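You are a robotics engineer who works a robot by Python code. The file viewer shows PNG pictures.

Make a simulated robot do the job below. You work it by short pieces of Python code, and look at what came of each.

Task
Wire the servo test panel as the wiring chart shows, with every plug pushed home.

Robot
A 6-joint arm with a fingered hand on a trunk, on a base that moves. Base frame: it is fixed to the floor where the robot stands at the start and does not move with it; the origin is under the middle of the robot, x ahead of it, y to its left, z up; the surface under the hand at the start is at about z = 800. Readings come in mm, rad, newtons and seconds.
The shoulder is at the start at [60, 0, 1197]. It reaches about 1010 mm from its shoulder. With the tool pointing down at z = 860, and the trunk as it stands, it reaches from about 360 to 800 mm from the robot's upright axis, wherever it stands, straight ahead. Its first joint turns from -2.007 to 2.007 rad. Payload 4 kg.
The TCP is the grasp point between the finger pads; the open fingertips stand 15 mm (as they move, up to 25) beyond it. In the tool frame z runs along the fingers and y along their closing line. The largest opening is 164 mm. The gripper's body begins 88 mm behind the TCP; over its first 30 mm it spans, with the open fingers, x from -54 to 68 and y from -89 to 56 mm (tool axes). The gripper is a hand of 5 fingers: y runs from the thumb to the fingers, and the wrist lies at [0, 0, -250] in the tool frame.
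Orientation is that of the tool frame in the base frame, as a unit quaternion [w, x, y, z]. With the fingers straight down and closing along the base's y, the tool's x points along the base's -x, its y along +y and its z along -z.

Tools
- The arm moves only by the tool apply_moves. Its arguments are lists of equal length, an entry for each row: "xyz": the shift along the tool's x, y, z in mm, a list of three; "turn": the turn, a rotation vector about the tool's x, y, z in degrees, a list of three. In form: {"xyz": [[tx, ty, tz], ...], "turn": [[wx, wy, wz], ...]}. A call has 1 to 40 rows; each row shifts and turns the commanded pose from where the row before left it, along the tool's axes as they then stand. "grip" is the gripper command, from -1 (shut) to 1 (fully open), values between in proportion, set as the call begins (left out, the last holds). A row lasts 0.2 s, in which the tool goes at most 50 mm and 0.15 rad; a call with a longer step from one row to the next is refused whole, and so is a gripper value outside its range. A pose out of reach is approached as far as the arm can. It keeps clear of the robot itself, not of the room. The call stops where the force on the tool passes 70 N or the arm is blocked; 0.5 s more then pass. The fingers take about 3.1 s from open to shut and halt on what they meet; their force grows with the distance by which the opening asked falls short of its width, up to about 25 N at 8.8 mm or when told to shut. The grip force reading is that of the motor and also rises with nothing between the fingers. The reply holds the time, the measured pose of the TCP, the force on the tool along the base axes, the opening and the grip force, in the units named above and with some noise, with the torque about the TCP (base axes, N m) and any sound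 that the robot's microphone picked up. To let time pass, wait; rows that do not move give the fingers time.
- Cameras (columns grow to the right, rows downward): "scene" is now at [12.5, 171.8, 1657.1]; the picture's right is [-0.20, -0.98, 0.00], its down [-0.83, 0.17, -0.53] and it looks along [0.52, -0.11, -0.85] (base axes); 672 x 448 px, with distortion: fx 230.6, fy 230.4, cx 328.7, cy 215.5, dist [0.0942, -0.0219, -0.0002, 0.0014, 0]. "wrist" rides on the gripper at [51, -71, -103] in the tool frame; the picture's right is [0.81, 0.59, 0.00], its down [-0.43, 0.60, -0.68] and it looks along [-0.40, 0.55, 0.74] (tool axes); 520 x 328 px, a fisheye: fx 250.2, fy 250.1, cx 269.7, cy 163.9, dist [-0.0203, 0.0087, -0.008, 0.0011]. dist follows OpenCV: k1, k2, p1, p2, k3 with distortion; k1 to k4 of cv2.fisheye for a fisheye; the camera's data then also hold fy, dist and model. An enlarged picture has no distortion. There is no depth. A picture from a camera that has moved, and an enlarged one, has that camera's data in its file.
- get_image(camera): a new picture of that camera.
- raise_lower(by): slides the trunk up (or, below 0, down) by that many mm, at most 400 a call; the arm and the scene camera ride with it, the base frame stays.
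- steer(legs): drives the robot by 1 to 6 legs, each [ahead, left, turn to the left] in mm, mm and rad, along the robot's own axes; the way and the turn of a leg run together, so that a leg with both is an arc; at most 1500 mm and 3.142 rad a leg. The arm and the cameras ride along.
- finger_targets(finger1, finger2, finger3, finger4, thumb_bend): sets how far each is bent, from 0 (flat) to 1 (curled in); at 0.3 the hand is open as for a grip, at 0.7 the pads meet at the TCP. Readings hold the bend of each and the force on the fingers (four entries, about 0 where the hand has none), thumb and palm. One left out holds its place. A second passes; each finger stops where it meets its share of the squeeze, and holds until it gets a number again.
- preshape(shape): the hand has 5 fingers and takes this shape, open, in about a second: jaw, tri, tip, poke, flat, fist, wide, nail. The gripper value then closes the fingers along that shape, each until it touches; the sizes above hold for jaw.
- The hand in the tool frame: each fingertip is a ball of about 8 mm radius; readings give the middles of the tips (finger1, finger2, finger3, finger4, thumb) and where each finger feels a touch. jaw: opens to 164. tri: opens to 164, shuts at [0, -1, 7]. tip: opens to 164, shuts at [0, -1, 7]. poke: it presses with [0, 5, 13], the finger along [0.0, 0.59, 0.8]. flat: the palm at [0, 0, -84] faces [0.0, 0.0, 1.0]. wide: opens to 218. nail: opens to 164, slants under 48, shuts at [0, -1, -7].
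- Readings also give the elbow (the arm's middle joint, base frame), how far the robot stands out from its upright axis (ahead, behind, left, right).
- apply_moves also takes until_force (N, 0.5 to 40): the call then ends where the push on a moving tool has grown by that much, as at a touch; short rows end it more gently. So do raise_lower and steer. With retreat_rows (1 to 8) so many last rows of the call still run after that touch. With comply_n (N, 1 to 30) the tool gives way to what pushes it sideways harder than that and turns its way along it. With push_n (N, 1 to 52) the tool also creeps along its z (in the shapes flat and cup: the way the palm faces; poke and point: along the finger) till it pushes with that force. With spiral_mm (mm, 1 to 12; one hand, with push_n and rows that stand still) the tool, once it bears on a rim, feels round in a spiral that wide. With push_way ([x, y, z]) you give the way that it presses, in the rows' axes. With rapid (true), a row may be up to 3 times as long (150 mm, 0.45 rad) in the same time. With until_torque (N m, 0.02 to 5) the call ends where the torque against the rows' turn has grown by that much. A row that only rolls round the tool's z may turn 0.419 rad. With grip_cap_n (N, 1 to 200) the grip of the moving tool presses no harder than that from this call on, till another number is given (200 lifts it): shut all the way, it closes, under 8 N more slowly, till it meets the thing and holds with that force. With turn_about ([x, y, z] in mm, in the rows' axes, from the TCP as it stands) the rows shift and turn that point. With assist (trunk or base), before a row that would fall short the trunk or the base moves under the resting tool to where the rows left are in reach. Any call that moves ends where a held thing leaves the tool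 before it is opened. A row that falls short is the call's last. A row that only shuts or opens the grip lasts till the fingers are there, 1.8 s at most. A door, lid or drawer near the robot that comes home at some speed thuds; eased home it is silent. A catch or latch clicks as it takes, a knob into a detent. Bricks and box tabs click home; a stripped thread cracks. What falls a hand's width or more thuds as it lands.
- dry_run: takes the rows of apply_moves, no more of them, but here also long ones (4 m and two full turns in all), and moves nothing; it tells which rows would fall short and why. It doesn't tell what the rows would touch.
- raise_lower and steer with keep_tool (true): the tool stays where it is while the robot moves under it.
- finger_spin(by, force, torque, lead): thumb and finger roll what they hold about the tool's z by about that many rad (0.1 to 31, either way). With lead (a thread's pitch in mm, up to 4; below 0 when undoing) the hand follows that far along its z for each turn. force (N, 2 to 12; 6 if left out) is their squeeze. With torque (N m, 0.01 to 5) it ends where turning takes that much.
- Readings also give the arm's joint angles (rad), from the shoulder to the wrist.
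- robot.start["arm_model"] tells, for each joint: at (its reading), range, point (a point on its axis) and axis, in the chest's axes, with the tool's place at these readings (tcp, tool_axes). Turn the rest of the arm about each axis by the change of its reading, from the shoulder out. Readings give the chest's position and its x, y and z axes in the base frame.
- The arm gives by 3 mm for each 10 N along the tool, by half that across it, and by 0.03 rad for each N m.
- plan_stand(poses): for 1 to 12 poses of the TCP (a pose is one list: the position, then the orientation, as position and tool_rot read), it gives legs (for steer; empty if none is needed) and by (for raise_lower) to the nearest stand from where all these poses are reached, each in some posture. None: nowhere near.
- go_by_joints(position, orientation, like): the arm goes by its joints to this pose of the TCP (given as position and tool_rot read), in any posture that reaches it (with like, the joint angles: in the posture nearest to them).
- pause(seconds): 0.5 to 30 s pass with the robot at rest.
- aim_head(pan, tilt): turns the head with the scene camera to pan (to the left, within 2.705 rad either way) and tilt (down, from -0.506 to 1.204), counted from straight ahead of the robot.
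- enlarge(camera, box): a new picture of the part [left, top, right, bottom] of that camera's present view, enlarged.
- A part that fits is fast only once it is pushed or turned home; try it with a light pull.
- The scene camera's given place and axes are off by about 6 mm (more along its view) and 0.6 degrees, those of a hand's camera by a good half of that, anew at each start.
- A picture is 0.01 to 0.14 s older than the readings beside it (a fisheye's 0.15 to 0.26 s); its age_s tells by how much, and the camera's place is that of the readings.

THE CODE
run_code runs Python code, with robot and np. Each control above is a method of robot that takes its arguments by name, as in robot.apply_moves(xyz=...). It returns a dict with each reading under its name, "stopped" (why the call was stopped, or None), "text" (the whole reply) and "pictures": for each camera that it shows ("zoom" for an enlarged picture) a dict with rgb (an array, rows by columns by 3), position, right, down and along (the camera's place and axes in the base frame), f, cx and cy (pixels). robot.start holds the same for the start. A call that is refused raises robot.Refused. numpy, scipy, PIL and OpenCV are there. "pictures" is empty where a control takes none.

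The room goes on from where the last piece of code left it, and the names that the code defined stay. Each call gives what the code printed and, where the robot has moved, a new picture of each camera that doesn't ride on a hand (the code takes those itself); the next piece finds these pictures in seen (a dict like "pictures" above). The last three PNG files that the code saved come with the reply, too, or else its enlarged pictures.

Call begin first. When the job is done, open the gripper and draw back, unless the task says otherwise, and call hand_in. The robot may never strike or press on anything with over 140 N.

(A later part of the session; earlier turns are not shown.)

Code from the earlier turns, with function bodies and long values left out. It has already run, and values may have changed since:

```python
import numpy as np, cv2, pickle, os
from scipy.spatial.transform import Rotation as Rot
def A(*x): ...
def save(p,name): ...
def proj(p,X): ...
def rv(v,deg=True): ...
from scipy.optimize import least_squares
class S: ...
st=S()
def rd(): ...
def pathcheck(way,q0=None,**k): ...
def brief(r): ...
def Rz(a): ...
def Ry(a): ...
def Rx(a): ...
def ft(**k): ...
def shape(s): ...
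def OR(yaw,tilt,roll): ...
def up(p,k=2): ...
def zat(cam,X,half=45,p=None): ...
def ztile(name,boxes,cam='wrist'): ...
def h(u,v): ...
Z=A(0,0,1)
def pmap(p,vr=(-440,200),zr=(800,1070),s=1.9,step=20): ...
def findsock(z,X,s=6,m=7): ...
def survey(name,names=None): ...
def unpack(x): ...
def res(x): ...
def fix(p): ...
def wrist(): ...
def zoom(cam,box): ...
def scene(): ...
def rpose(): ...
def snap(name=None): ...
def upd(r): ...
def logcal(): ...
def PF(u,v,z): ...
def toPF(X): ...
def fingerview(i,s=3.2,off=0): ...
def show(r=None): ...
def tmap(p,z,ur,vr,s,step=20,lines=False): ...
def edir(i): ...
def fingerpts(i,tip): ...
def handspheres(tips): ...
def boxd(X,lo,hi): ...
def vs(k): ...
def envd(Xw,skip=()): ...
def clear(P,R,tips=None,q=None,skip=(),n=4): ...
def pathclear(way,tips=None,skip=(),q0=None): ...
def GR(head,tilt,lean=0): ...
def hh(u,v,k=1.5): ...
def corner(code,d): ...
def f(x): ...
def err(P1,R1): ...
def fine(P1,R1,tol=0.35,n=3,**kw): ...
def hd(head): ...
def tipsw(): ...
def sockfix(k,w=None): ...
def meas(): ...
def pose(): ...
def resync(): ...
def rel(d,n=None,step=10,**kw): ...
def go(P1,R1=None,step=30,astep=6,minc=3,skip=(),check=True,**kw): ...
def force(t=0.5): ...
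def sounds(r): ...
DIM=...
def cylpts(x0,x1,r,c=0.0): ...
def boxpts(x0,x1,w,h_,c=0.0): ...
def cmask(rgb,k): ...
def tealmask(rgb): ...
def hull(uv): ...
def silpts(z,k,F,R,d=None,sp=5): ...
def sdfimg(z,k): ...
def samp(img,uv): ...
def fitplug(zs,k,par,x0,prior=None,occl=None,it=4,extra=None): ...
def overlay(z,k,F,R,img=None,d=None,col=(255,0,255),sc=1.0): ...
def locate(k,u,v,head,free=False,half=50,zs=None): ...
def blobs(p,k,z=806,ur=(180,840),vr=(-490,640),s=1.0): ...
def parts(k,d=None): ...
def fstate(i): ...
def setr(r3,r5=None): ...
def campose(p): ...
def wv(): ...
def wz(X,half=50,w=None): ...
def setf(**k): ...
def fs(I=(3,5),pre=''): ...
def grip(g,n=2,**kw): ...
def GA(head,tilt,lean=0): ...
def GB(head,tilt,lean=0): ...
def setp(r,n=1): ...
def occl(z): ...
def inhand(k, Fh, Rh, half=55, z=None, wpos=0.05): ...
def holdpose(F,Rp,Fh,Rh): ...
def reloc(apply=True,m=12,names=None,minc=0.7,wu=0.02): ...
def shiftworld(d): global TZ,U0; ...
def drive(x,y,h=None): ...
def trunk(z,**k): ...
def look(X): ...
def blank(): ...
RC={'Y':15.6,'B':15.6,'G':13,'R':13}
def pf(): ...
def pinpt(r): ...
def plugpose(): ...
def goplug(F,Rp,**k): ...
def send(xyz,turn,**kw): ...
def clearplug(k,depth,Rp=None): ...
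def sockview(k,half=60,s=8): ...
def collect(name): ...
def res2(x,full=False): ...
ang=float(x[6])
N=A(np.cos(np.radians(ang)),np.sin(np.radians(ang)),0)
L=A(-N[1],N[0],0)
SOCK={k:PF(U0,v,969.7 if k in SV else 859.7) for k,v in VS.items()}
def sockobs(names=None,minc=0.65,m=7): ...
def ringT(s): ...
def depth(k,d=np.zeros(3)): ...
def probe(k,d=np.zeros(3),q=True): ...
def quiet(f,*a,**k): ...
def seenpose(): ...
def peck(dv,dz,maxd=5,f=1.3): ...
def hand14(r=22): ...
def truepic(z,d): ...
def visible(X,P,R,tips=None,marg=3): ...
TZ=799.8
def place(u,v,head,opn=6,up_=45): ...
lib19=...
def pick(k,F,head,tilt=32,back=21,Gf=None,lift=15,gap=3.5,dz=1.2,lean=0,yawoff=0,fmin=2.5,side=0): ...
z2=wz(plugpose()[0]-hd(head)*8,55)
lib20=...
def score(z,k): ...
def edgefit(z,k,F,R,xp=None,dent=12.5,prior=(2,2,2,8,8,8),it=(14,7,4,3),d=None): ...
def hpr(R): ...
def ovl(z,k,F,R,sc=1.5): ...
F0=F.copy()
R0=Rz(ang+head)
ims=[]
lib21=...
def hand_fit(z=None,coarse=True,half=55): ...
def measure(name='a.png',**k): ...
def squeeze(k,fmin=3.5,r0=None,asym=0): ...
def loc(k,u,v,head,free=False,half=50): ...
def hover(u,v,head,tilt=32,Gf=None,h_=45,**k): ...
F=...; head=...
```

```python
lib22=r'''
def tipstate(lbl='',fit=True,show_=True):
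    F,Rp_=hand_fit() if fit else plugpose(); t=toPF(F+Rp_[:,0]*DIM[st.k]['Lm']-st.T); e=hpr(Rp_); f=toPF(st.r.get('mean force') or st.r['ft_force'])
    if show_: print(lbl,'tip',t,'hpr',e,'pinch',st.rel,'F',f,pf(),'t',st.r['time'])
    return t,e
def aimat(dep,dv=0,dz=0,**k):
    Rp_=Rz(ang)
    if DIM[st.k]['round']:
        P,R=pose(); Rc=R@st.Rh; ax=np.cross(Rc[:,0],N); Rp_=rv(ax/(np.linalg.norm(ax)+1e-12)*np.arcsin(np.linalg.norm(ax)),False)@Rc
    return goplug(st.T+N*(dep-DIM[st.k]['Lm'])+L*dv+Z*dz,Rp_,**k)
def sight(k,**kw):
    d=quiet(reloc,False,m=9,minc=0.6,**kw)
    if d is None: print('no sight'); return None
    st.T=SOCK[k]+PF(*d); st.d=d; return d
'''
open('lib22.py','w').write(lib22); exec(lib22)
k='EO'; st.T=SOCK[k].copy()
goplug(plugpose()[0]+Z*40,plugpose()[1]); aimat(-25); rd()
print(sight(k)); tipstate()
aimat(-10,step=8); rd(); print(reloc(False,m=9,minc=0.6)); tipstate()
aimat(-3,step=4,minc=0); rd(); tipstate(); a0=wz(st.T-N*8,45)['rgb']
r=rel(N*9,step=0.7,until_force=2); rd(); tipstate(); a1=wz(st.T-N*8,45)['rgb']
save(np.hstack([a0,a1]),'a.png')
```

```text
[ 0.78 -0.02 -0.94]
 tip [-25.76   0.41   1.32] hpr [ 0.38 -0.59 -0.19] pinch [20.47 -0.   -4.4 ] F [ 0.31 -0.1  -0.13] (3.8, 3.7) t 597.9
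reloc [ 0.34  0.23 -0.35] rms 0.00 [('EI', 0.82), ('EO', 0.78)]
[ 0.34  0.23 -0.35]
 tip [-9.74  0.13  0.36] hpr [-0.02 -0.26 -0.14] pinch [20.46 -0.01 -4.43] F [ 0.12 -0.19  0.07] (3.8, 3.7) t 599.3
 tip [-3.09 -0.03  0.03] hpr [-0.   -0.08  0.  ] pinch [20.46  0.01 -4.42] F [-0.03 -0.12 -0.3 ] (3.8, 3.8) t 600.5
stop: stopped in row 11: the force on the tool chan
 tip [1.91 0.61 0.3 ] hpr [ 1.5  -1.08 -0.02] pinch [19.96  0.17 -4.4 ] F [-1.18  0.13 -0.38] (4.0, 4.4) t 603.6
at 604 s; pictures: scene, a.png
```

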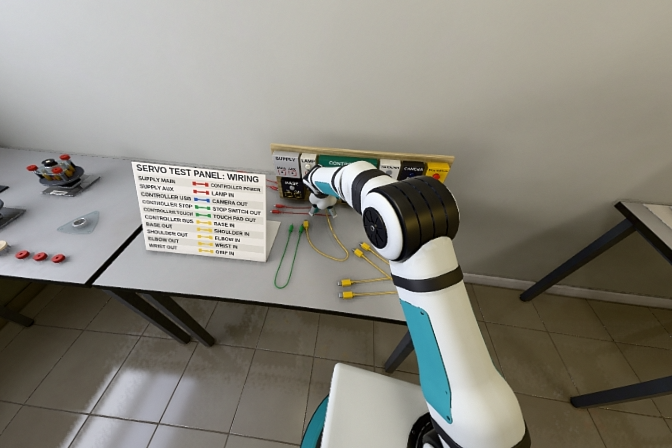

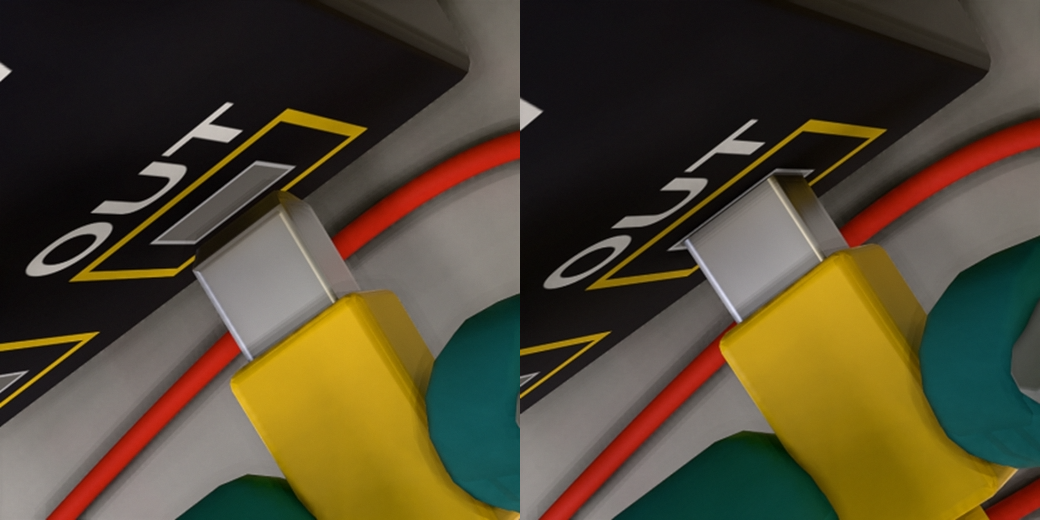

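```python
for i in range(5):
    t,e=tipstate(show_=False,fit=False)
    corr=L*np.clip(np.radians(e[0])*33*0.7,-0.8,0.8)-Z*np.clip(np.radians(e[1])*33*0.7,-0.8,0.8)
    r=rel(N*1.5+corr,n=2); s_=sounds(r); rd(); t,e=tipstate(s_)
    if t[0]>6 or st.rel[0]<17: break
save(wz(st.T-N*8,45)['rgb'],'a.png'); fs((1,4))
```

```text
[] tip [2.77 0.46 0.49] hpr [ 0.43 -0.77 -0.08] pinch [19.33  0.17 -4.54] F [-2.12 -0.35  0.78] (4.2, 4.3) t 604.9
[] tip [ 3.8  -0.24  0.58] hpr [-1.53 -0.7  -0.11] pinch [19.    0.15 -4.62] F [-2.7  -0.37  0.24] (4.5, 4.1) t 606.0
[] tip [2.3  0.47 0.19] hpr [-2.48 -0.94 -1.32] pinch [13.27  0.56 -4.45] F [-0.17  0.13 -0.13] (3.2, 3.7) t 607.4
 f1[14.29 -0.93  7.8 ] F=3.2 t=[7.3, -6.0, 7.0] f4[16.28  1.23  8.4 ] F=3.7 t=[-8.8, -6.9, 8.3] ft [-0.8, 0.8, -0.9]
at 607 s; pictures: scene, a.png
```

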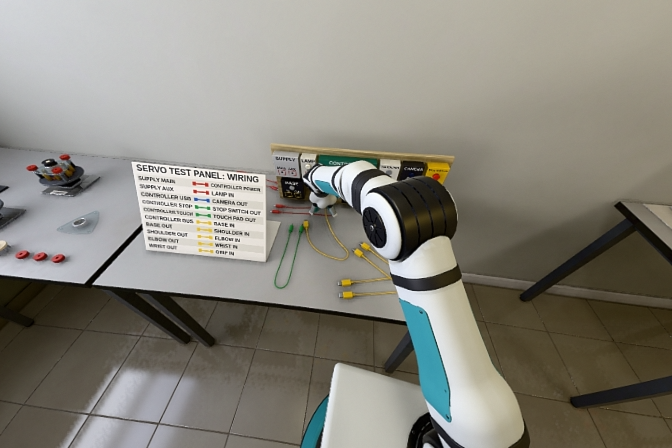

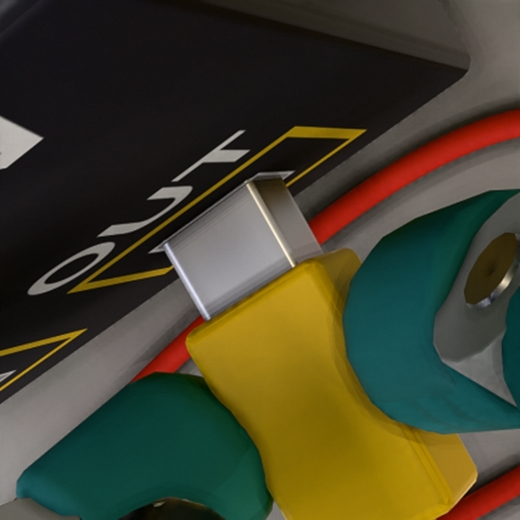

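```python
setp(11.5); fs((1,4)); rd(); tipstate()
setp(10); fs((1,4)); rd(); tipstate()
for i in range(6):
    t,e=tipstate(show_=False,fit=False)
    corr=L*np.clip(np.radians(e[0])*26*0.7,-0.8,0.8)-Z*np.clip(np.radians(e[1])*26*0.7,-0.8,0.8)
    r=rel(N*1.5+corr,n=2); s_=sounds(r); rd(); t,e=tipstate(s_); c=clear(*pose())[0]; print(c)
    if t[0]>7 or st.rel[0]<10.5 or c[0]<1.5: break
save(wz(st.T-N*8,45)['rgb'],'a.png'); fs((1,4))
```

```text
f1[14.78  1.12  9.7 ] F=7.5 t=[9.4, -2.8, 8.1] f4[12.98 -1.8   6.8 ] F=7.3 t=[-7.9, -2.5, 8.0] ft [-1.8, 0.1, 0.5]
 tip [0.73 1.2  0.34] hpr [ 3.44 -4.96  3.22] pinch [13.31  0.19 -5.35] F [-1.19 -0.52  0.22] (7.6, 7.1) t 609.0
 f1[14.97  1.18  8.  ] F=9.0 t=[9.2, -4.2, 7.6] f4[14.43 -1.22  8.9 ] F=9.3 t=[-7.4, -4.0, 8.8] ft [-1.3, 0.2, -0.1]
 tip [ 1.08  0.76 -0.29] hpr [ 1.13 -6.14 -3.19] pinch [13.51  0.57 -5.79] F [-1.44  0.3   0.12] (9.0, 9.4) t 610.3
[] tip [ 1.7   0.74 -0.11] hpr [ 0.65 -4.85 -2.8 ] pinch [13.46  0.95 -5.71] F [-2.89  0.05  0.08] (9.6, 9.4) t 611.6
(6.3, 'knob', 'f5l0')
[] tip [2.33 1.01 0.46] hpr [ 0.98 -3.51 -1.99] pinch [13.06  0.74 -5.45] F [-3.4   0.16  0.22] (9.4, 9.7) t 612.6
(5.5, 'knob', 'f5l0')
[] tip [2.2  0.74 1.18] hpr [ 0.19 -2.83 -1.21] pinch [12.39 -0.26 -4.47] F [-5.61 -0.98  0.89] (10.3, 9.3) t 613.8
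(4.5, 'knob', 'f5l0')
[] tip [ 3.45  0.74 -0.21] hpr [-0.78 -0.04 -2.09] pinch [12.41  0.28 -5.45] F [-4.19 -0.47 -0.35] (9.7, 9.7) t 615.1
(3.8, 'knob', 'f5l0')
[] tip [ 5.39  0.8  -0.04] hpr [-0.13  0.18 -1.5 ] pinch [12.58  0.25 -5.36] F [-3.5   0.67 -0.52] (9.4, 10.2) t 616.3
(2.1, 'upper', 'cam')
[] tip [6.22 0.69 0.18] hpr [-0.42 -0.1  -1.26] pinch [12.34  0.16 -5.25] F [-4.98  0.99  0.15] (9.6, 10.0) t 617.4
(1.1, 'upper', 'cam')
 f1[13.11  2.05  8.2 ] F=9.6 t=[9.2, -2.1, 8.5] f4[12.85 -1.86  9.  ] F=10.0 t=[-8.5, -2.6, 8.4] ft [-5.4, -0.2, 0.5]
at 617 s; pictures: scene, a.png
```

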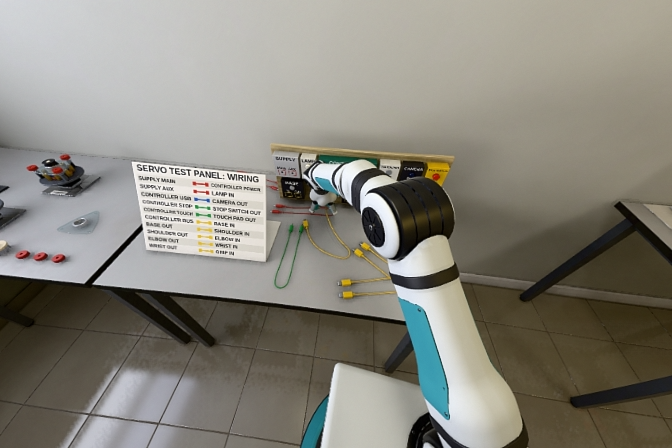

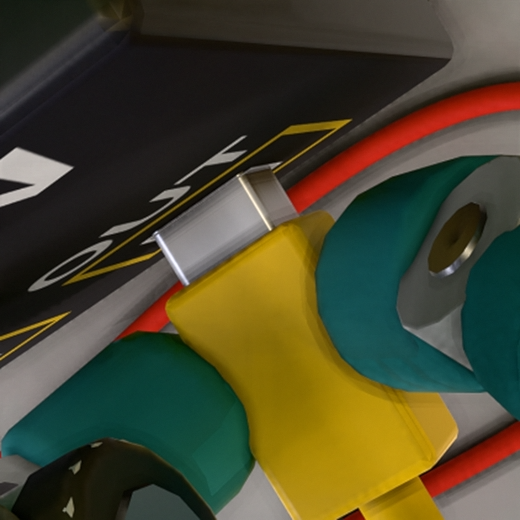

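```python
lib23=r'''
def tipmid(): 
    t=tipsw(); return (t[0]+t[3])/2
def plugin(k,kind,dep,half=50,xp=None):
    # where a released plug sits in its socket
    F=st.T+N*(dep-DIM[kind]['Lm']); z=wz(F-N*12,half); R0=Rz(ang)
    par=lambda x:(F+R0@x[:3],R0,None)
    o=fitplug([z],kind,par,np.zeros(3),lambda x:x*A(0.05,0.5,0.5),occl,it=3); F=par(o[0])[0]
    F,Rp_,inf=edgefit(z,kind,F,R0,xp,prior=(4,1,1,2,2,2))
    print('in socket: front',toPF(F-st.T),'hpr',hpr(Rp_),inf['n'],inf['rms']); return F,Rp_,ovl(z,kind,F,Rp_,1.0)
'''
open('lib23.py','w').write(lib23); exec(lib23)
rel(-N*2.5,n=2); print(force()); setp(21); fs((1,4)); rd()
F1,R1,im0=plugin(k,'Y',6)
rel(-N*27,step=5); rd(); F1,R1,im1=plugin(k,'Y',6); print(reloc(False,m=9,minc=0.6))
save(np.hstack([im0,im1]),'a.png')
```

```text
[-1.89  1.03 -0.16]
 f1[22.95 -0.74  7.  ] F=0.0 t=None f4[22.14 -1.1   6.7 ] F=0.1 t=None ft [-0.2, 1.0, 0.2]
in socket: front [-7.42  0.64  0.8 ] hpr [-0.01  0.06 -1.08] 328 0.024
in socket: front [-7.33 -0.03  0.96] hpr [-0.12 -0.46 -1.82] 346 0.028
reloc [-0.27 -0.27  0.46] rms 0.03 [('BO', 0.85), ('EI', 0.82), ('EO', 0.63)]
[-0.27 -0.27  0.46]
at 622 s; pictures: scene, a.png
```

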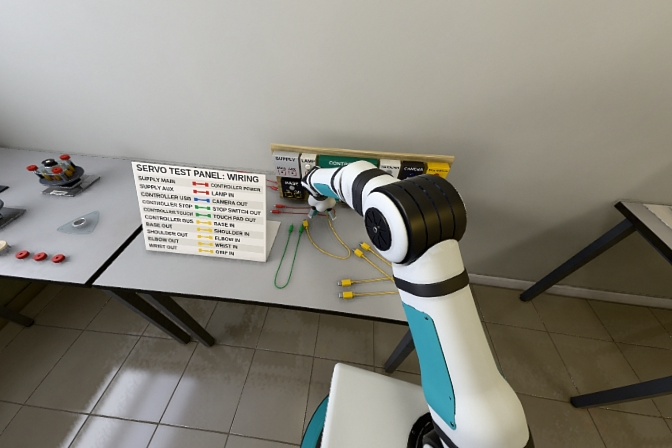

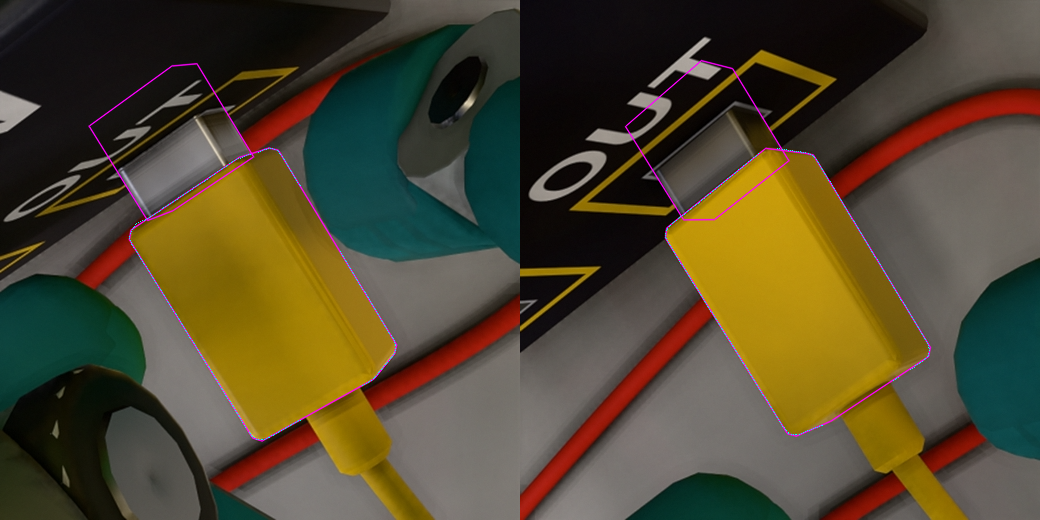

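```python
sight(k); R=GA(0,32); rr=12.0
Pp=st.T-N*(6.3+28+12)-R@pinpt(rr)
go(Pp,R,step=5); setp(rr); setp(rr); fs((1,4)); print(toPF(tipmid()-st.T))
for i in range(7):
    r=rel(N*3,step=0.75,until_force=12); s_=sounds(r); f=force(); print(s_,f,toPF(tipmid()-st.T),end=' '); fs((1,4))
    F1,R1,im=plugin(k,'Y',6+min(6.3,max(0,(i-1)*2)),xp=-30)
    if f[0]<-14 or s_: break
save(up({'rgb':im},1.4),'a.png'); print(r['text'])
```

```text
f1[13.15 -0.67  7.3 ] F=0.1 t=None f4[13.44 -0.37  6.  ] F=0.0 t=None ft [-1.0, -0.3, -0.5]
[-45.86   0.48   0.45]
[] [0.07 0.15 0.05] [-42.69   0.84   0.26]  f1[13.15 -0.67  7.3 ] F=0.0 t=None f4[13.44 -0.37  6.  ] F=0.0 t=None ft [-0.4, 0.6, -0.4]
in socket: front [-5.71  0.37 -0.06] hpr [-0.16 -0.58 -1.71] 243 0.032
[] [-0.76 -0.09  0.12] [-39.88   1.19   0.01]  f1[11.85 -0.56  7.1 ] F=1.5 t=[8.3, -9.2, 12.0] f4[12.49 -0.06  6.4 ] F=0.6 t=[-7.0, -6.9, 9.9] ft [-2.0, -0.7, -0.5]
in socket: front [-5.12  0.94 -1.28] hpr [-1.43 -1.08 -1.52] 245 0.024
[] [-3.89 -0.29  0.42] [-37.97   3.95   0.43]  f1[ 8.22 -0.69  4.7 ] F=2.3 t=[5.6, -8.4, 9.9] f4[14.71 -0.05  6.9 ] F=1.9 t=[-11.9, -9.3, 9.5] ft [-4.5, -0.9, 1.3]
in socket: front [-3.67  2.18 -0.76] hpr [-4.78 -1.37  0.68] 259 0.023
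[] [-8.66  0.57 -0.25] [-35.8   -1.43  -0.95]  f1[13.83  0.81  7.  ] F=3.4 t=[11.1, -7.9, 9.7] f4[ 9.24 -0.37  6.3 ] F=2.7 t=[-6.9, -7.3, 8.9] ft [-5.0, -1.6, 0.5]
in socket: front [-1.65  0.43 -0.98] hpr [ 5.6  -3.22 -0.14] 245 0.025
[] [-8.12  1.21  0.12] [-34.61   1.81  -1.29]  f1[10.77  2.76  6.  ] F=1.7 t=[5.6, -5.5, 8.9] f4[12.91 -1.04  6.9 ] F=8.8 t=[-10.9, -6.9, 8.7] ft [-8.5, 1.7, 0.8]
in socket: front [-2.18  2.01 -0.67] hpr [-5.36 -1.44  0.73] 249 0.019
[] [-9.93  1.9   1.61] [-34.75   2.29  -3.13]  f1[8.86 5.09 5.5 ] F=2.9 t=[7.1, -3.5, 8.2] f4[11.01 -4.31  8.  ] F=9.5 t=[-9.9, -4.4, 9.1] ft [-11.2, 1.2, 2.4]
in socket: front [-1.75  1.11 -1.62] hpr [-4.59 -3.07  0.64] 246 0.015
[] [-14.08   3.65   2.51] [-32.96   2.86  -2.9 ]  f1[8.86 5.09 5.5 ] F=4.1 t=[6.5, -2.5, 7.8] f4[11.77 -4.56  7.4 ] F=12.2 t=[-9.9, -2.7, 8.4] ft [-14.5, 2.0, 3.5]
in socket: front [-0.76  1.16 -1.49] hpr [-4.42 -3.6   0.77] 248 0.019
time: 636.5
position: [588.9, 26.9, 864.6]
tool_rot: [-0.204, 0.716, -0.643, 0.182]
ft_force: [-13.4, 1.1, 2.4]
wrist_torque: [0.05, 0.08, 0.12]
width: 38.4
grip_force: 7.9
shape: fingers
bend: [0.7, 0.75, 0.76, 0.68, 1.0]
finger forces: [4.0, 0.0, 0.0, 11.6, 0.0, 0.0]
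fingertips: [[10.0, 2.1, 5.5], [16.6, 21.5, -31.3], [-16.8, 22.1, -31.7], [-12.6, 0.7, 7.4], [0.4, 28.3, -39.5]]
touch: [[7.3, -2.2, 7.5], -, -, [-9.6, -3.2, 8.8], -]
joint angles: [-0.597, 0.7, 0.0, 1.466, -0.51, 0.534, -2.26]
elbow: [166.8, -195.4, 1272.5]
joints allow a turn about the tool's z of: [5.236, -0.698]
trunk travel left (down, up): [-556.0, 434.0]
robot x, y, heading: [-109.2, -339.6, 0.007]
stands out: [723.0, 316.0, 415.0, 308.0]
chest position: [-105.8, -335.8, 1026.0]
chest axes: [[1.0, 0.0068, 0.0], [-0.0068, 1.0, -0.0022], [0.0, 0.0022, 1.0]]
head pan, tilt: [0.218, 0.801]
at 637 s; pictures: scene, a.png
```

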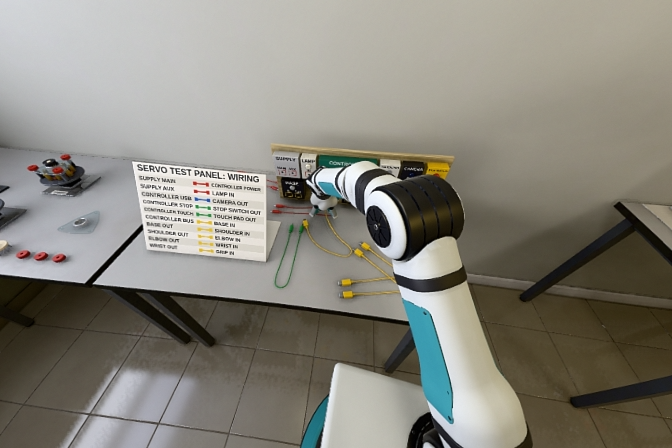

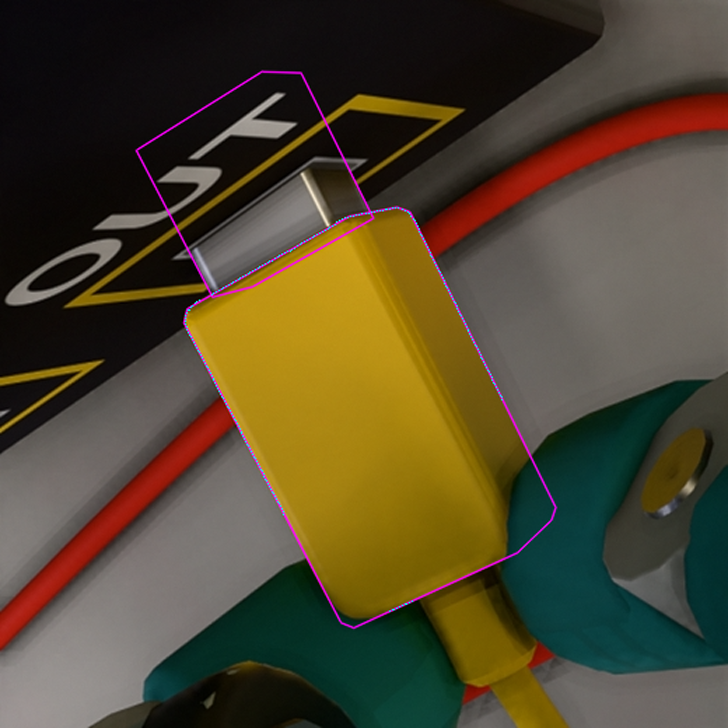

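```python
rel(-N*14,step=1.5); setp(21); setp(21); rel(-N*8,step=4); rd(); fs((1,4))
print(sight(k)); F1,R1,im=plugin(k,'Y',8); save(up({'rgb':im},1.4),'a.png')
```

```text
f1[22.48 -0.9   6.6 ] F=0.0 t=None f4[21.64 -1.04  7.  ] F=0.0 t=None ft [-0.1, 0.4, 0.0]
[-0.88  0.54  1.39]
in socket: front [-4.1   0.5  -0.57] hpr [-1.53 -0.48  0.5 ] 378 0.028
at 643 s; pictures: scene, a.png
```

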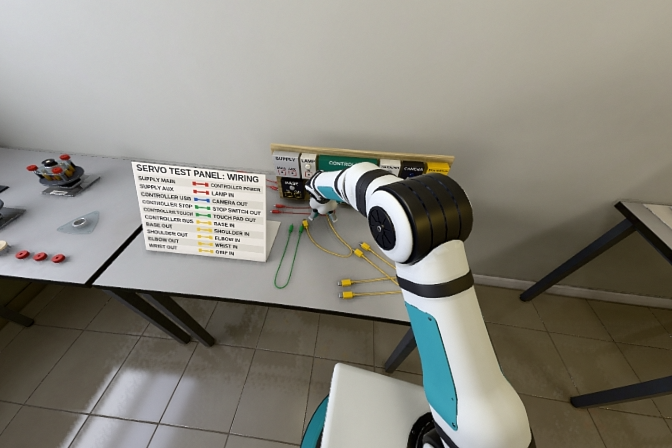

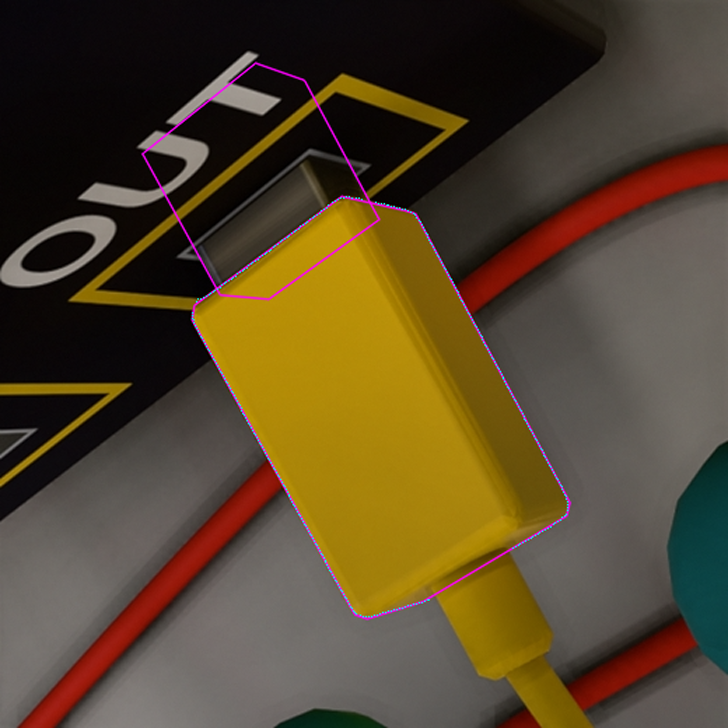

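```python
lib24=r'''
KIND={**{k:'Y' for k in 'BUS BI BO EI EO SI SO GI GO WI WO'.split()},'USB':'B','CAM':'B',**{k:'G' for k in 'STOP TOUCH TP SS'.split()},**{k:'R' for k in 'MAIN AUX LAMP POWER'.split()}}
def ringpts(o):
    a,b=13.25+o,10.75+o; t=np.linspace(-1,1,24); s=np.linspace(-1,1,20)
    return np.vstack([np.stack([t*13,np.full(24,b)],1),np.stack([t*13,np.full(24,-b)],1),np.stack([np.full(20,a),s*10.5],1),np.stack([np.full(20,-a),s*10.5],1)])
def facefit(z,k,T0,plug=None,ru=5,rv_=2.5):
    # shift (u,v) of the socket's frame as this picture shows it
    img=cv2.GaussianBlur(z['rgb'].astype(np.float32),(0,0),0.7); ps=[ringpts(o) for o in (0,1.6,-1.6)]; W3=[p[:,:1]*L+p[:,1:]*Z for p in ps]
    bad=np.zeros(img.shape[:2],np.uint8)
    if plug is not None:
        for p in parts(KIND[k])[:1]: cv2.fillConvexPoly(bad,cv2.convexHull(proj(z,plug[0]+p@plug[1].T).astype(np.int32)),1)
        bad=cv2.dilate(bad,np.ones((9,9),np.uint8))
    sc_=score(z,KIND[k])
    def ev(du,dv):
        T=T0+N*du+L*dv; uv=[proj(z,T+w) for w in W3]; v=[samp(sc_,u) for u in uv]
        ok=samp(bad.astype(np.float32),uv[0])<0.5
        return np.mean(np.where(ok,np.clip(v[0]-np.maximum(v[1],v[2]),-10,45),0))
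    best=max((ev(a,b),a,b) for a in np.arange(-ru,ru+.01,0.25) for b in np.arange(-rv_,rv_+.01,0.5))
    best=max((ev(a,b),a,b) for a in best[1]+np.arange(-.3,.31,0.06) for b in best[2]+np.arange(-.5,.51,0.125))
    return best
def seat(k,lbl='',fit=True):
    F,Rp_=hand_fit(half=60); q,du,dv=facefit(st.z,k,st.T,(F,Rp_)); f=toPF(st.r.get('mean force') or st.r['ft_force'])
    T=st.T+(N*du+L*dv if q>6 else 0); t=toPF(F+Rp_[:,0]*DIM[st.k]['Lm']-T); e=hpr(Rp_); gap=-(F-T)@N
    print(lbl,'gap %.1f'%gap,'tip',t,'hpr',e,'pinch',st.rel,'F',f,pf(),'face q%.0f %.1f %.1f'%(q,du,dv))
    return gap,t,e
'''
open('lib24.py','w').write(lib24); exec(lib24)
R=GA(0,34); Pp=F1-N*23.5-R@pinpt(15.6); Pp+=Z*0.5
print(clear(Pp+N*4.5,R)); go(Pp,R,step=4,minc=1); rd()
setp(11); fs((1,4)); P,R=pose(); st.k='Y'; st.Fh=R.T@(F1-P); st.Rh=R.T@R1; rd(); gap,t,e=seat(k)
for i in range(7):
    corr=L*np.clip(np.radians(e[0])*30*0.7,-0.8,0.8)-Z*np.clip(np.radians(e[1])*30*0.7,-0.8,0.8)
    r=rel(N*1.5+corr,n=2); s_=sounds(r); rd(); gap,t,e=seat(k,s_); c=clear(*pose())[0]
    if gap<0.3 or st.rel[0]<17 or c[0]<-1 or s_: break
print(c); save(ovl(st.z,'Y',*plugpose()),'a.png'); fs((1,4))
```

```text
[(9.0, 'knob', 'f5l0'), (13.2, 'lower', 'f1l2'), (13.8, 'upper', 'cam'), (45.2, 'board', 'f1l2')]
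 f1[14.58  0.74  9.3 ] F=7.7 t=[9.4, -3.9, 9.1] f4[14.61 -0.02  9.2 ] F=7.6 t=[-8.0, -4.2, 8.7] ft [-0.7, -0.5, 1.9]
 gap 4.1 tip [ 8.21  1.1  -1.58] hpr [-0.49 -3.04  0.01] pinch [22.86  0.78 -1.47] F [-1.   -0.88  0.49] (7.5, 6.9) face q34 -0.2 -0.4
[] gap 4.2 tip [ 8.1   0.78 -1.52] hpr [-1.96 -2.3   0.15] pinch [22.45 -0.54 -1.53] F [-3.26 -0.12  0.73] (8.1, 7.5) face q34 0.5 -0.8
[] gap 4.2 tip [ 8.09  0.82 -1.5 ] hpr [-2.12 -2.14  0.19] pinch [22.32 -0.2  -1.56] F [-4.58 -0.43 -0.16] (8.1, 7.4) face q34 1.2 -1.1
[] gap 4.2 tip [ 8.06  0.63 -1.25] hpr [-1.18 -1.7  -0.05] pinch [21.97  0.07 -1.3 ] F [-5.12 -0.12 -0.24] (7.8, 7.9) face q34 1.9 -0.9
[] gap 4.2 tip [ 8.1   0.71 -0.98] hpr [-0.17 -1.87  0.09] pinch [21.64  0.62 -0.99] F [-6.9   0.36  0.58] (8.2, 8.6) face q34 1.9 -0.6
[] gap 4.0 tip [ 8.31  0.9  -1.6 ] hpr [-0.19 -0.55 -0.22] pinch [21.38  0.57 -1.56] F [-7.28 -0.01 -0.53] (8.2, 8.1) face q34 2.4 -0.9
[] gap 3.9 tip [ 8.42  0.96 -1.93] hpr [-0.1  -0.07 -0.27] pinch [20.86  0.43 -1.79] F [-8.44 -0.08  0.  ] (8.2, 8.4) face q34 2.1 -0.9
BAD FIT {'n': 45, 'rms': 0.116, 'sd': array([0.88, 1.31, 0.54, 5.12, 4.99, 2.89]), 'x': array([-1.6 , -1.52,  2.2 , -9.89,  4.84, -5.05])}
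[] gap 3.3 tip [ 7.28 -4.93  3.87] hpr [ 4.04 30.01  8.12] pinch [ 9.83 -4.82 17.92] F [-4.93 -0.13 -0.23] (7.6, 7.6) face q19 1.1 -1.1
(5.5, 'knob', 'f5l0')
 f1[12.45  2.78  7.2 ] F=7.6 t=[6.6, -1.1, 7.3] f4[13.84 -3.03  7.9 ] F=7.6 t=[-10.3, -1.2, 8.1] ft [-5.2, -0.8, -0.4]
at 654 s; pictures: scene, a.png
```

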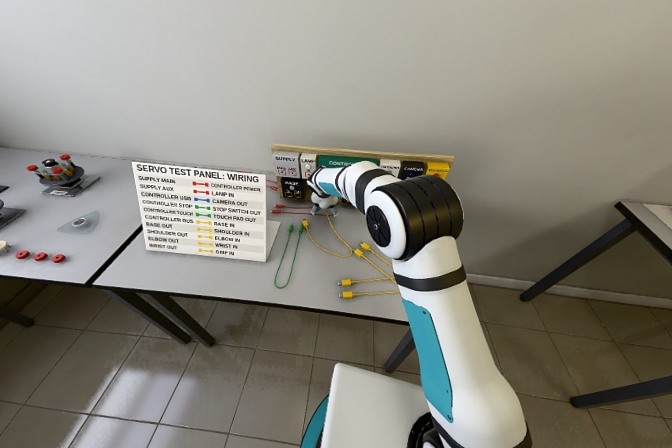

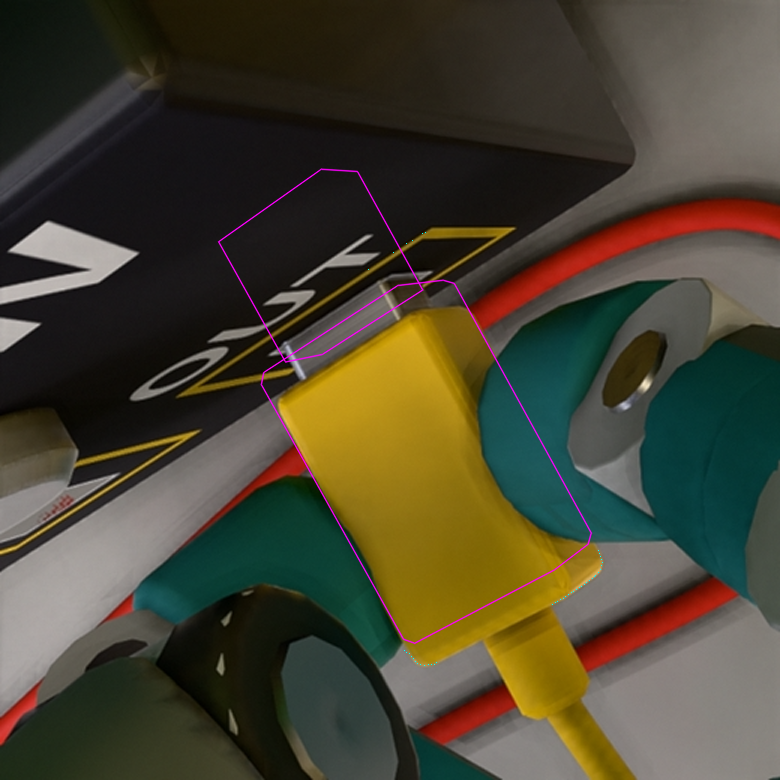

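```python
KNOWN=set(st.r.keys())|{'touch','mean force','joints allow a turn about the tool\'s z of'}
SND=[]
def upd(r):
    if 'position' in r:
        st.r=r
        ex={k:v for k,v in r.items() if k not in KNOWN}
        tx=[l for l in r['text'].split('\n') if any(w in l.lower() for w in('sound','heard','click','thud','crack'))]
        if ex or tx: SND.append((r['time'],ex,tx)); import sys; print('!!',r['time'],ex,tx,file=sys.__stdout__ if False else None); st.snd=True
    return r
rel(-N*4,n=3); setp(21); rel(-N*35,step=5); rd(); sight(k); F1,R1,im=plugin(k,'Y',8)
rel(-N*30+Z*50,step=15)
print(brief(st.r)); shape('poke'); rd(); show()
POKE=A(0,0,6.3)
for hdg,th in [(12,50),(-12,50),(0,48)]:
    R=GB(hdg,th); P=st.T-N*(4+28+8)-L*11.3*np.sign(hdg+.1)-R@POKE
    print(hdg,th,pathclear([pose(),(PF(470,-60,950),OR(ang,35,0)),(P-N*40+Z*30,R),(P,R),(P+N*5,R)]))
```

```text
in socket: front [-3.7   0.39 -0.52] hpr [-0.1   1.32 -0.27] 358 0.026
stopped=None position=[535.2, 17.6, 917.6] ft_force=[1.2, -0.1, 0.2] joint angles=[-0.649, 0.487, 0.0, 1.677, -0.611, 0.534, -2.128]
bend [0.75, 0.75, 0.76, 0.75, 0.81] tips [[26.0, -7.2, -30.4], [16.6, 21.5, -31.3], [-16.8, 22.1, -31.7], [-26.1, -8.3, -31.7], [-0.2, 0.2, 6.5]] ff [0.0, 0.0, 0.0, 0.0, 0.1, 0.1] w 0.0 None
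12 50 {'q': array([-0.56,  0.61,  0.  ,  1.79, -2.08,  0.23,  2.26]), 'margin': 0.6, 'err': 0.0, 'dq': 0.27, 'clear': (14.4, 'lower', 'f3l0')}
-12 50 {'q': array([-0.72,  0.73,  0.  ,  1.57, -1.34,  0.62,  1.9 ]), 'margin': 0.6, 'err': 0.0, 'dq': 0.16, 'clear': (8.8, 'knob', 'f2l1')}
0 48 {'q': array([-0.63,  0.64,  0.  ,  1.71, -1.5 ,  0.39,  1.87]), 'margin': 0.6, 'err': 0.0, 'dq': 0.17, 'clear': (11.5, 'knob', 'f2l1')}
at 661 s; pictures: scene, 1708_zoom.png, 1709_zoom.png, 1711_zoom.png
```

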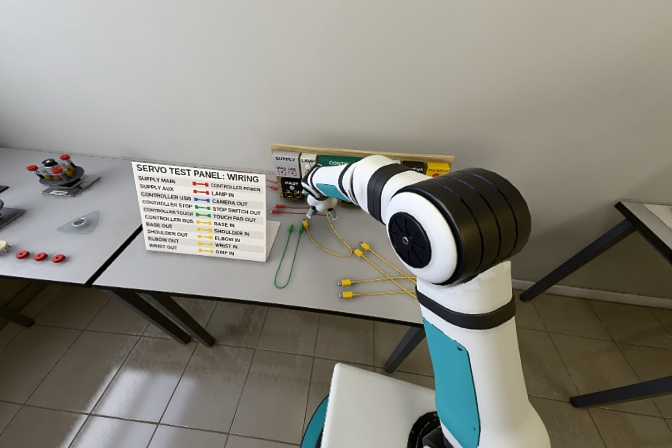

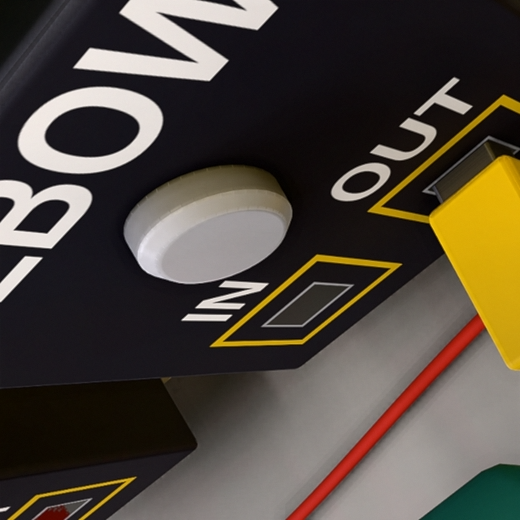

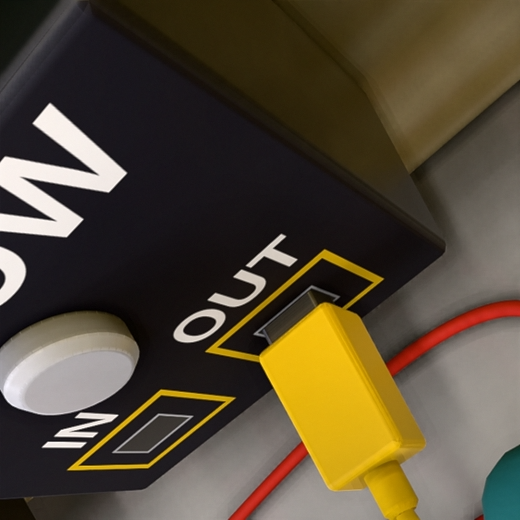

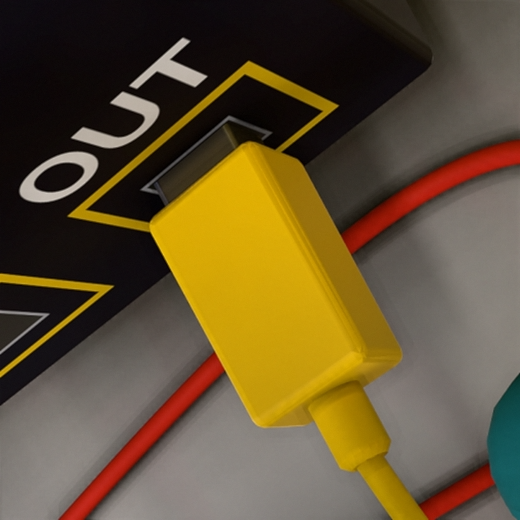

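```python
R=GB(5,48); Pc=st.T-N*(3.7+28+7.2)-L*11.0-R@POKE
go(PF(470,-60,950),OR(ang,35,0),astep=8); go(Pc-N*40+Z*30,R,astep=8); go(Pc-N*10,R,step=10); rd()
print(reloc(False)); a0=wz(st.T-N*20,60)['rgb']
def thumb(): return toPF(tipsw()[4]-st.T)
for fl in [4,6,6,6]:
    r=quiet(rel,N*(14 if fl==4 else 6),step=0.7,until_force=fl); f=force(); print(r['stopped'] and 'stop',f,thumb(),st.r['fingertips'][4],st.r.get('touch',[0]*5)[4],SND[-1:])
    if f[0]<-24: break
save(np.hstack([a0,wz(st.T-N*20,60)['rgb']]),'a.png')
```

```text
reloc [-0.28  0.39 -1.16] rms 0.18 [('BUS', 0.85), ('WI', 0.88), ('WO', 0.87)]
[-0.28  0.39 -1.16]
None [-1.12 -1.06 -0.36] [-34.35 -11.11  -1.07] [0.2, -0.7, 7.3] [5.4, 2.2, 8.8] []
None [-0.03 -1.37  1.14] [-28.74 -11.74  -0.13] [-0.2, -0.4, 6.5] [6.9, 0.1, 8.2] []
None [ 0.16 -1.52 -0.1 ] [-22.91 -12.12  -0.05] [-0.3, -0.4, 6.4] [6.8, 0.4, 7.4] []
None [-0.34 -1.2   0.25] [-16.85 -12.59  -0.68] [-0.2, -0.8, 6.6] [6.9, -0.4, 8.1] []
at 681 s; pictures: scene, a.png
```

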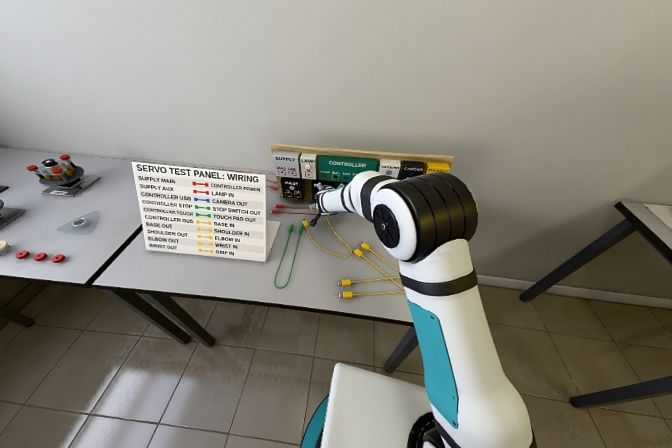

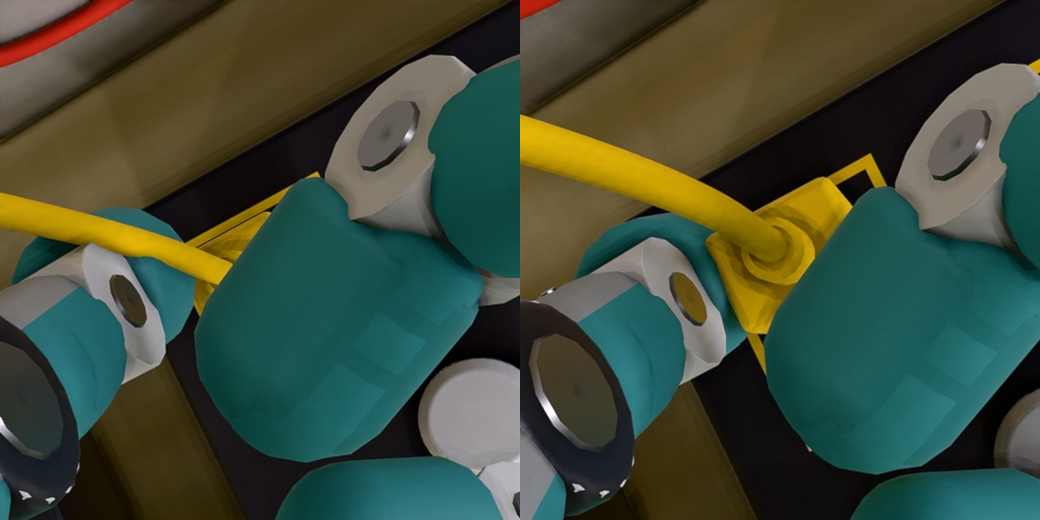

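```python
rel(-N*45,step=5); rd()
Pc=st.T-N*(3.7+28+7.2)-L*5.5-R@POKE
go(Pc-N*22,R,step=4); rd(); print(thumb(),force())
for i in range(12):
    r=quiet(rel,N*2.5,step=0.8,until_force=6); f=force(); print(r['stopped'] and 'stop',f,thumb(),st.r['fingertips'][4],st.r.get('touch',[0]*5)[4])
    if f[0]<-20 or thumb()[0]>-32: break
save(wz(st.T-N*20,60)['rgb'],'a.png')
```

```text
[-60.92  -5.95  -0.89] [ 0.08 -0.08 -0.32]
None [-0.1  -0.11  0.13] [-58.35  -5.89  -0.84] [-0.2, -0.8, 6.6] 0
None [-0.21 -0.05 -0.12] [-55.72  -6.11  -0.61] [-0.2, -0.8, 6.6] 0
None [-0.22 -0.02  0.5 ] [-53.19  -6.25  -0.57] [-0.2, -0.8, 6.6] 0
None [ 0.04 -0.14 -0.19] [-50.67  -6.36  -0.89] [-0.2, -0.8, 6.6] 0
None [0.04 0.38 0.01] [-48.01  -6.47  -0.99] [-0.2, -0.8, 6.6] 0
None [0.22 0.32 0.48] [-45.5   -6.64  -1.1 ] [-0.2, -0.8, 6.6] 0
None [ 0.06 -0.1  -0.31] [-43.06  -6.88  -0.91] [-0.2, -0.8, 6.6] 0
None [ 0.08 -0.06  0.27] [-40.63  -7.3   -0.92] [-0.2, -0.8, 6.6] 0
None [-2.32 -0.58 -0.11] [-37.46  -7.04  -1.1 ] [0.1, -0.3, 6.8] [1.0, 3.7, 10.7]
None [-5.9  -1.09 -0.34] [-35.23  -6.34  -0.52] [0.9, 0.4, 6.1] [2.7, 2.7, 10.5]
None [-9.36 -1.7   0.47] [-33.34  -7.14  -2.49] [0.2, -0.7, 7.2] [2.7, 2.5, 10.4]
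None [-2.72 -4.86 -0.91] [-31.78  -7.71   0.5 ] [0.2, 1.5, 5.0] [5.8, 2.4, 5.6]
at 705 s; pictures: scene, a.png
```

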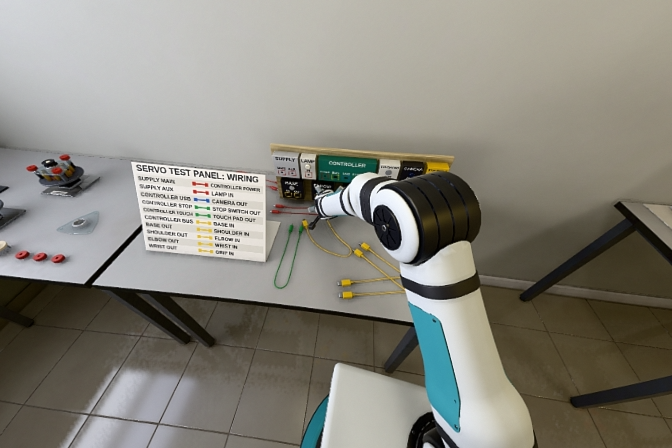

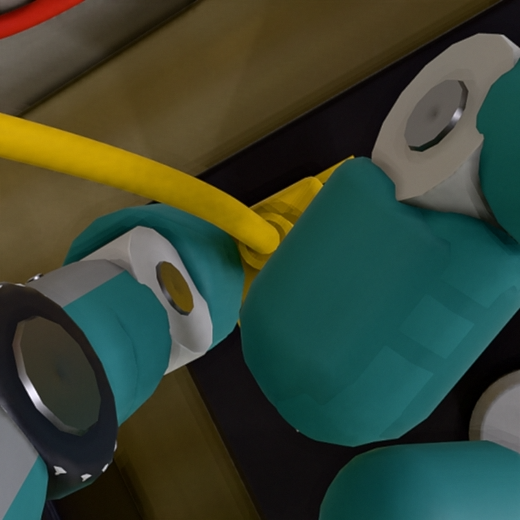

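```python
rel(-N*30,step=4); rd(); resync()
Pc=st.T-N*(3.7+28+7.2)+Z*1.5+L*0.5-R@POKE
go(Pc-N*20+Z*8,R,step=4); go(Pc-N*4,R,step=3); rd(); print(thumb(),force()); a0=wz(st.T-N*20,60)['rgb']
for i in range(12):
    r=rel(N*2,n=3,filt=0); f=force(); print(f,thumb(),st.r['fingertips'][4],st.r.get('touch',[0]*5)[4])
    if f[0]<-26 or abs(f[1])>6 or abs(f[2])>7 or getattr(st,'snd',False): break
save(np.hstack([a0,wz(st.T-N*20,60)['rgb']]),'a.png')
```

```text
[-44.09   0.69   0.36] [-8.17 -0.17  1.25]
[-10.64   1.07   1.46] [-41.07   1.38   1.41] [0.4, 0.0, 7.2] [0.2, 2.3, 13.5]
[-13.87   0.44   1.93] [-39.53   1.54   1.95] [0.6, 0.1, 6.5] [1.4, 2.4, 12.3]
off by [-6.57 -0.5   1.04] [ 0.15  0.03 -0.06]
[-17.91   0.19   1.03] [-38.32   1.07   1.48] [0.2, -0.8, 6.2] [0.6, 1.8, 13.2]
off by [-8.31 -0.96  1.43] [ 0.19  0.04 -0.02]
[-19.84  -0.33   1.27] [-36.32   1.07   1.48] [0.2, -0.8, 6.2] [1.3, 2.3, 13.1]
!! 717.7 {'heard': 'snap'} ['heard: snap']
off by [-7.38 -2.06 -0.11] [ 0.14 -0.   -0.06]
[-19.82  -1.53   1.31] [-33.98   1.1    1.71] [0.2, -0.4, 6.3] [-0.4, 1.4, 12.5]
at 718 s; pictures: scene, a.png
```

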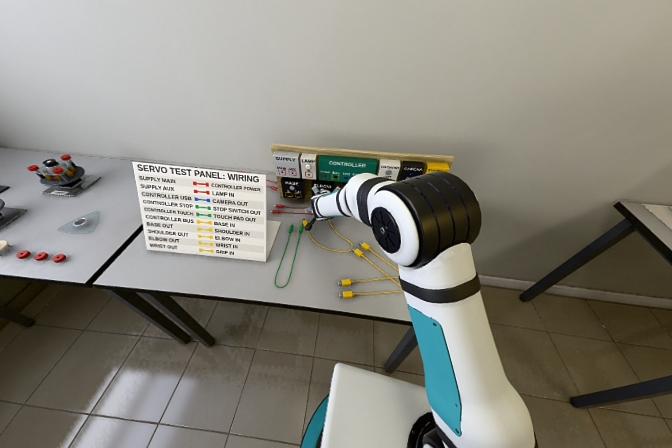

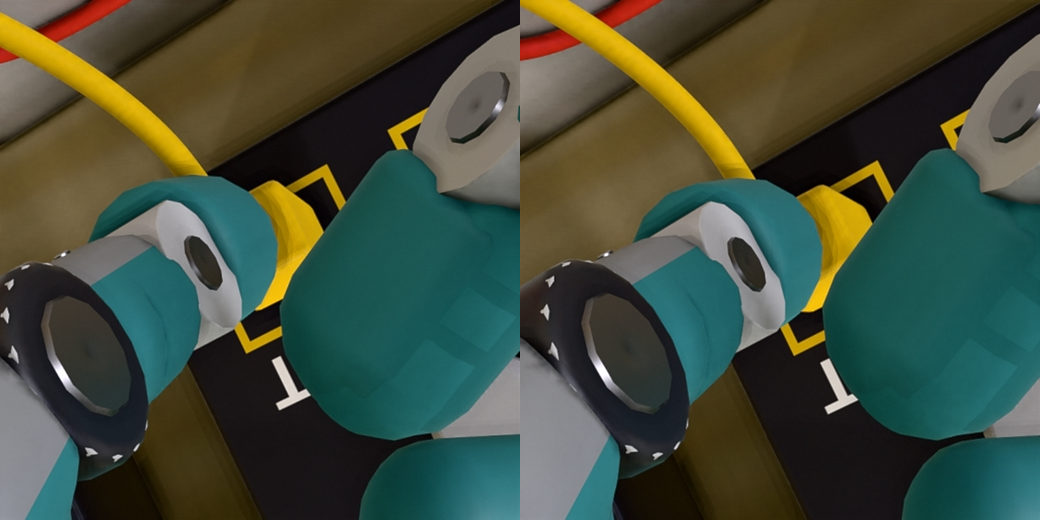

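```python
st.snd=False
rel(-N*12,step=2,filt=0); rel(-N*25+Z*10,step=6,filt=0); resync()
go(PF(480,-50,940),OR(ang,35,10),astep=8); hand14(22)
R=GA(0,32); go(st.T-N*60+Z*10-R@pinpt(15),R,astep=8); rd(); print(sight(k))
F1,R1,im=plugin(k,'Y',12); save(np.hstack([im,cv2.resize(wv()['rgb'],(824,520))]),'a.png')
```

```text
bend [0.63, 0.75, 0.76, 0.63, 1.0] tips [[20.8, -6.9, 6.9], [16.6, 21.5, -31.3], [-16.8, 22.1, -31.7], [-20.8, -6.7, 6.5], [-0.1, 28.1, -41.2]] ff [0.0, 0.0, 0.0, 0.0, 0.1, 0.0] w 46.7 None
[0.51 0.59 1.14]
in socket: front [ 0.23  0.85 -1.21] hpr [-1.42 -1.59 -0.22] 344 0.03
at 735 s; pictures: scene, a.png
```

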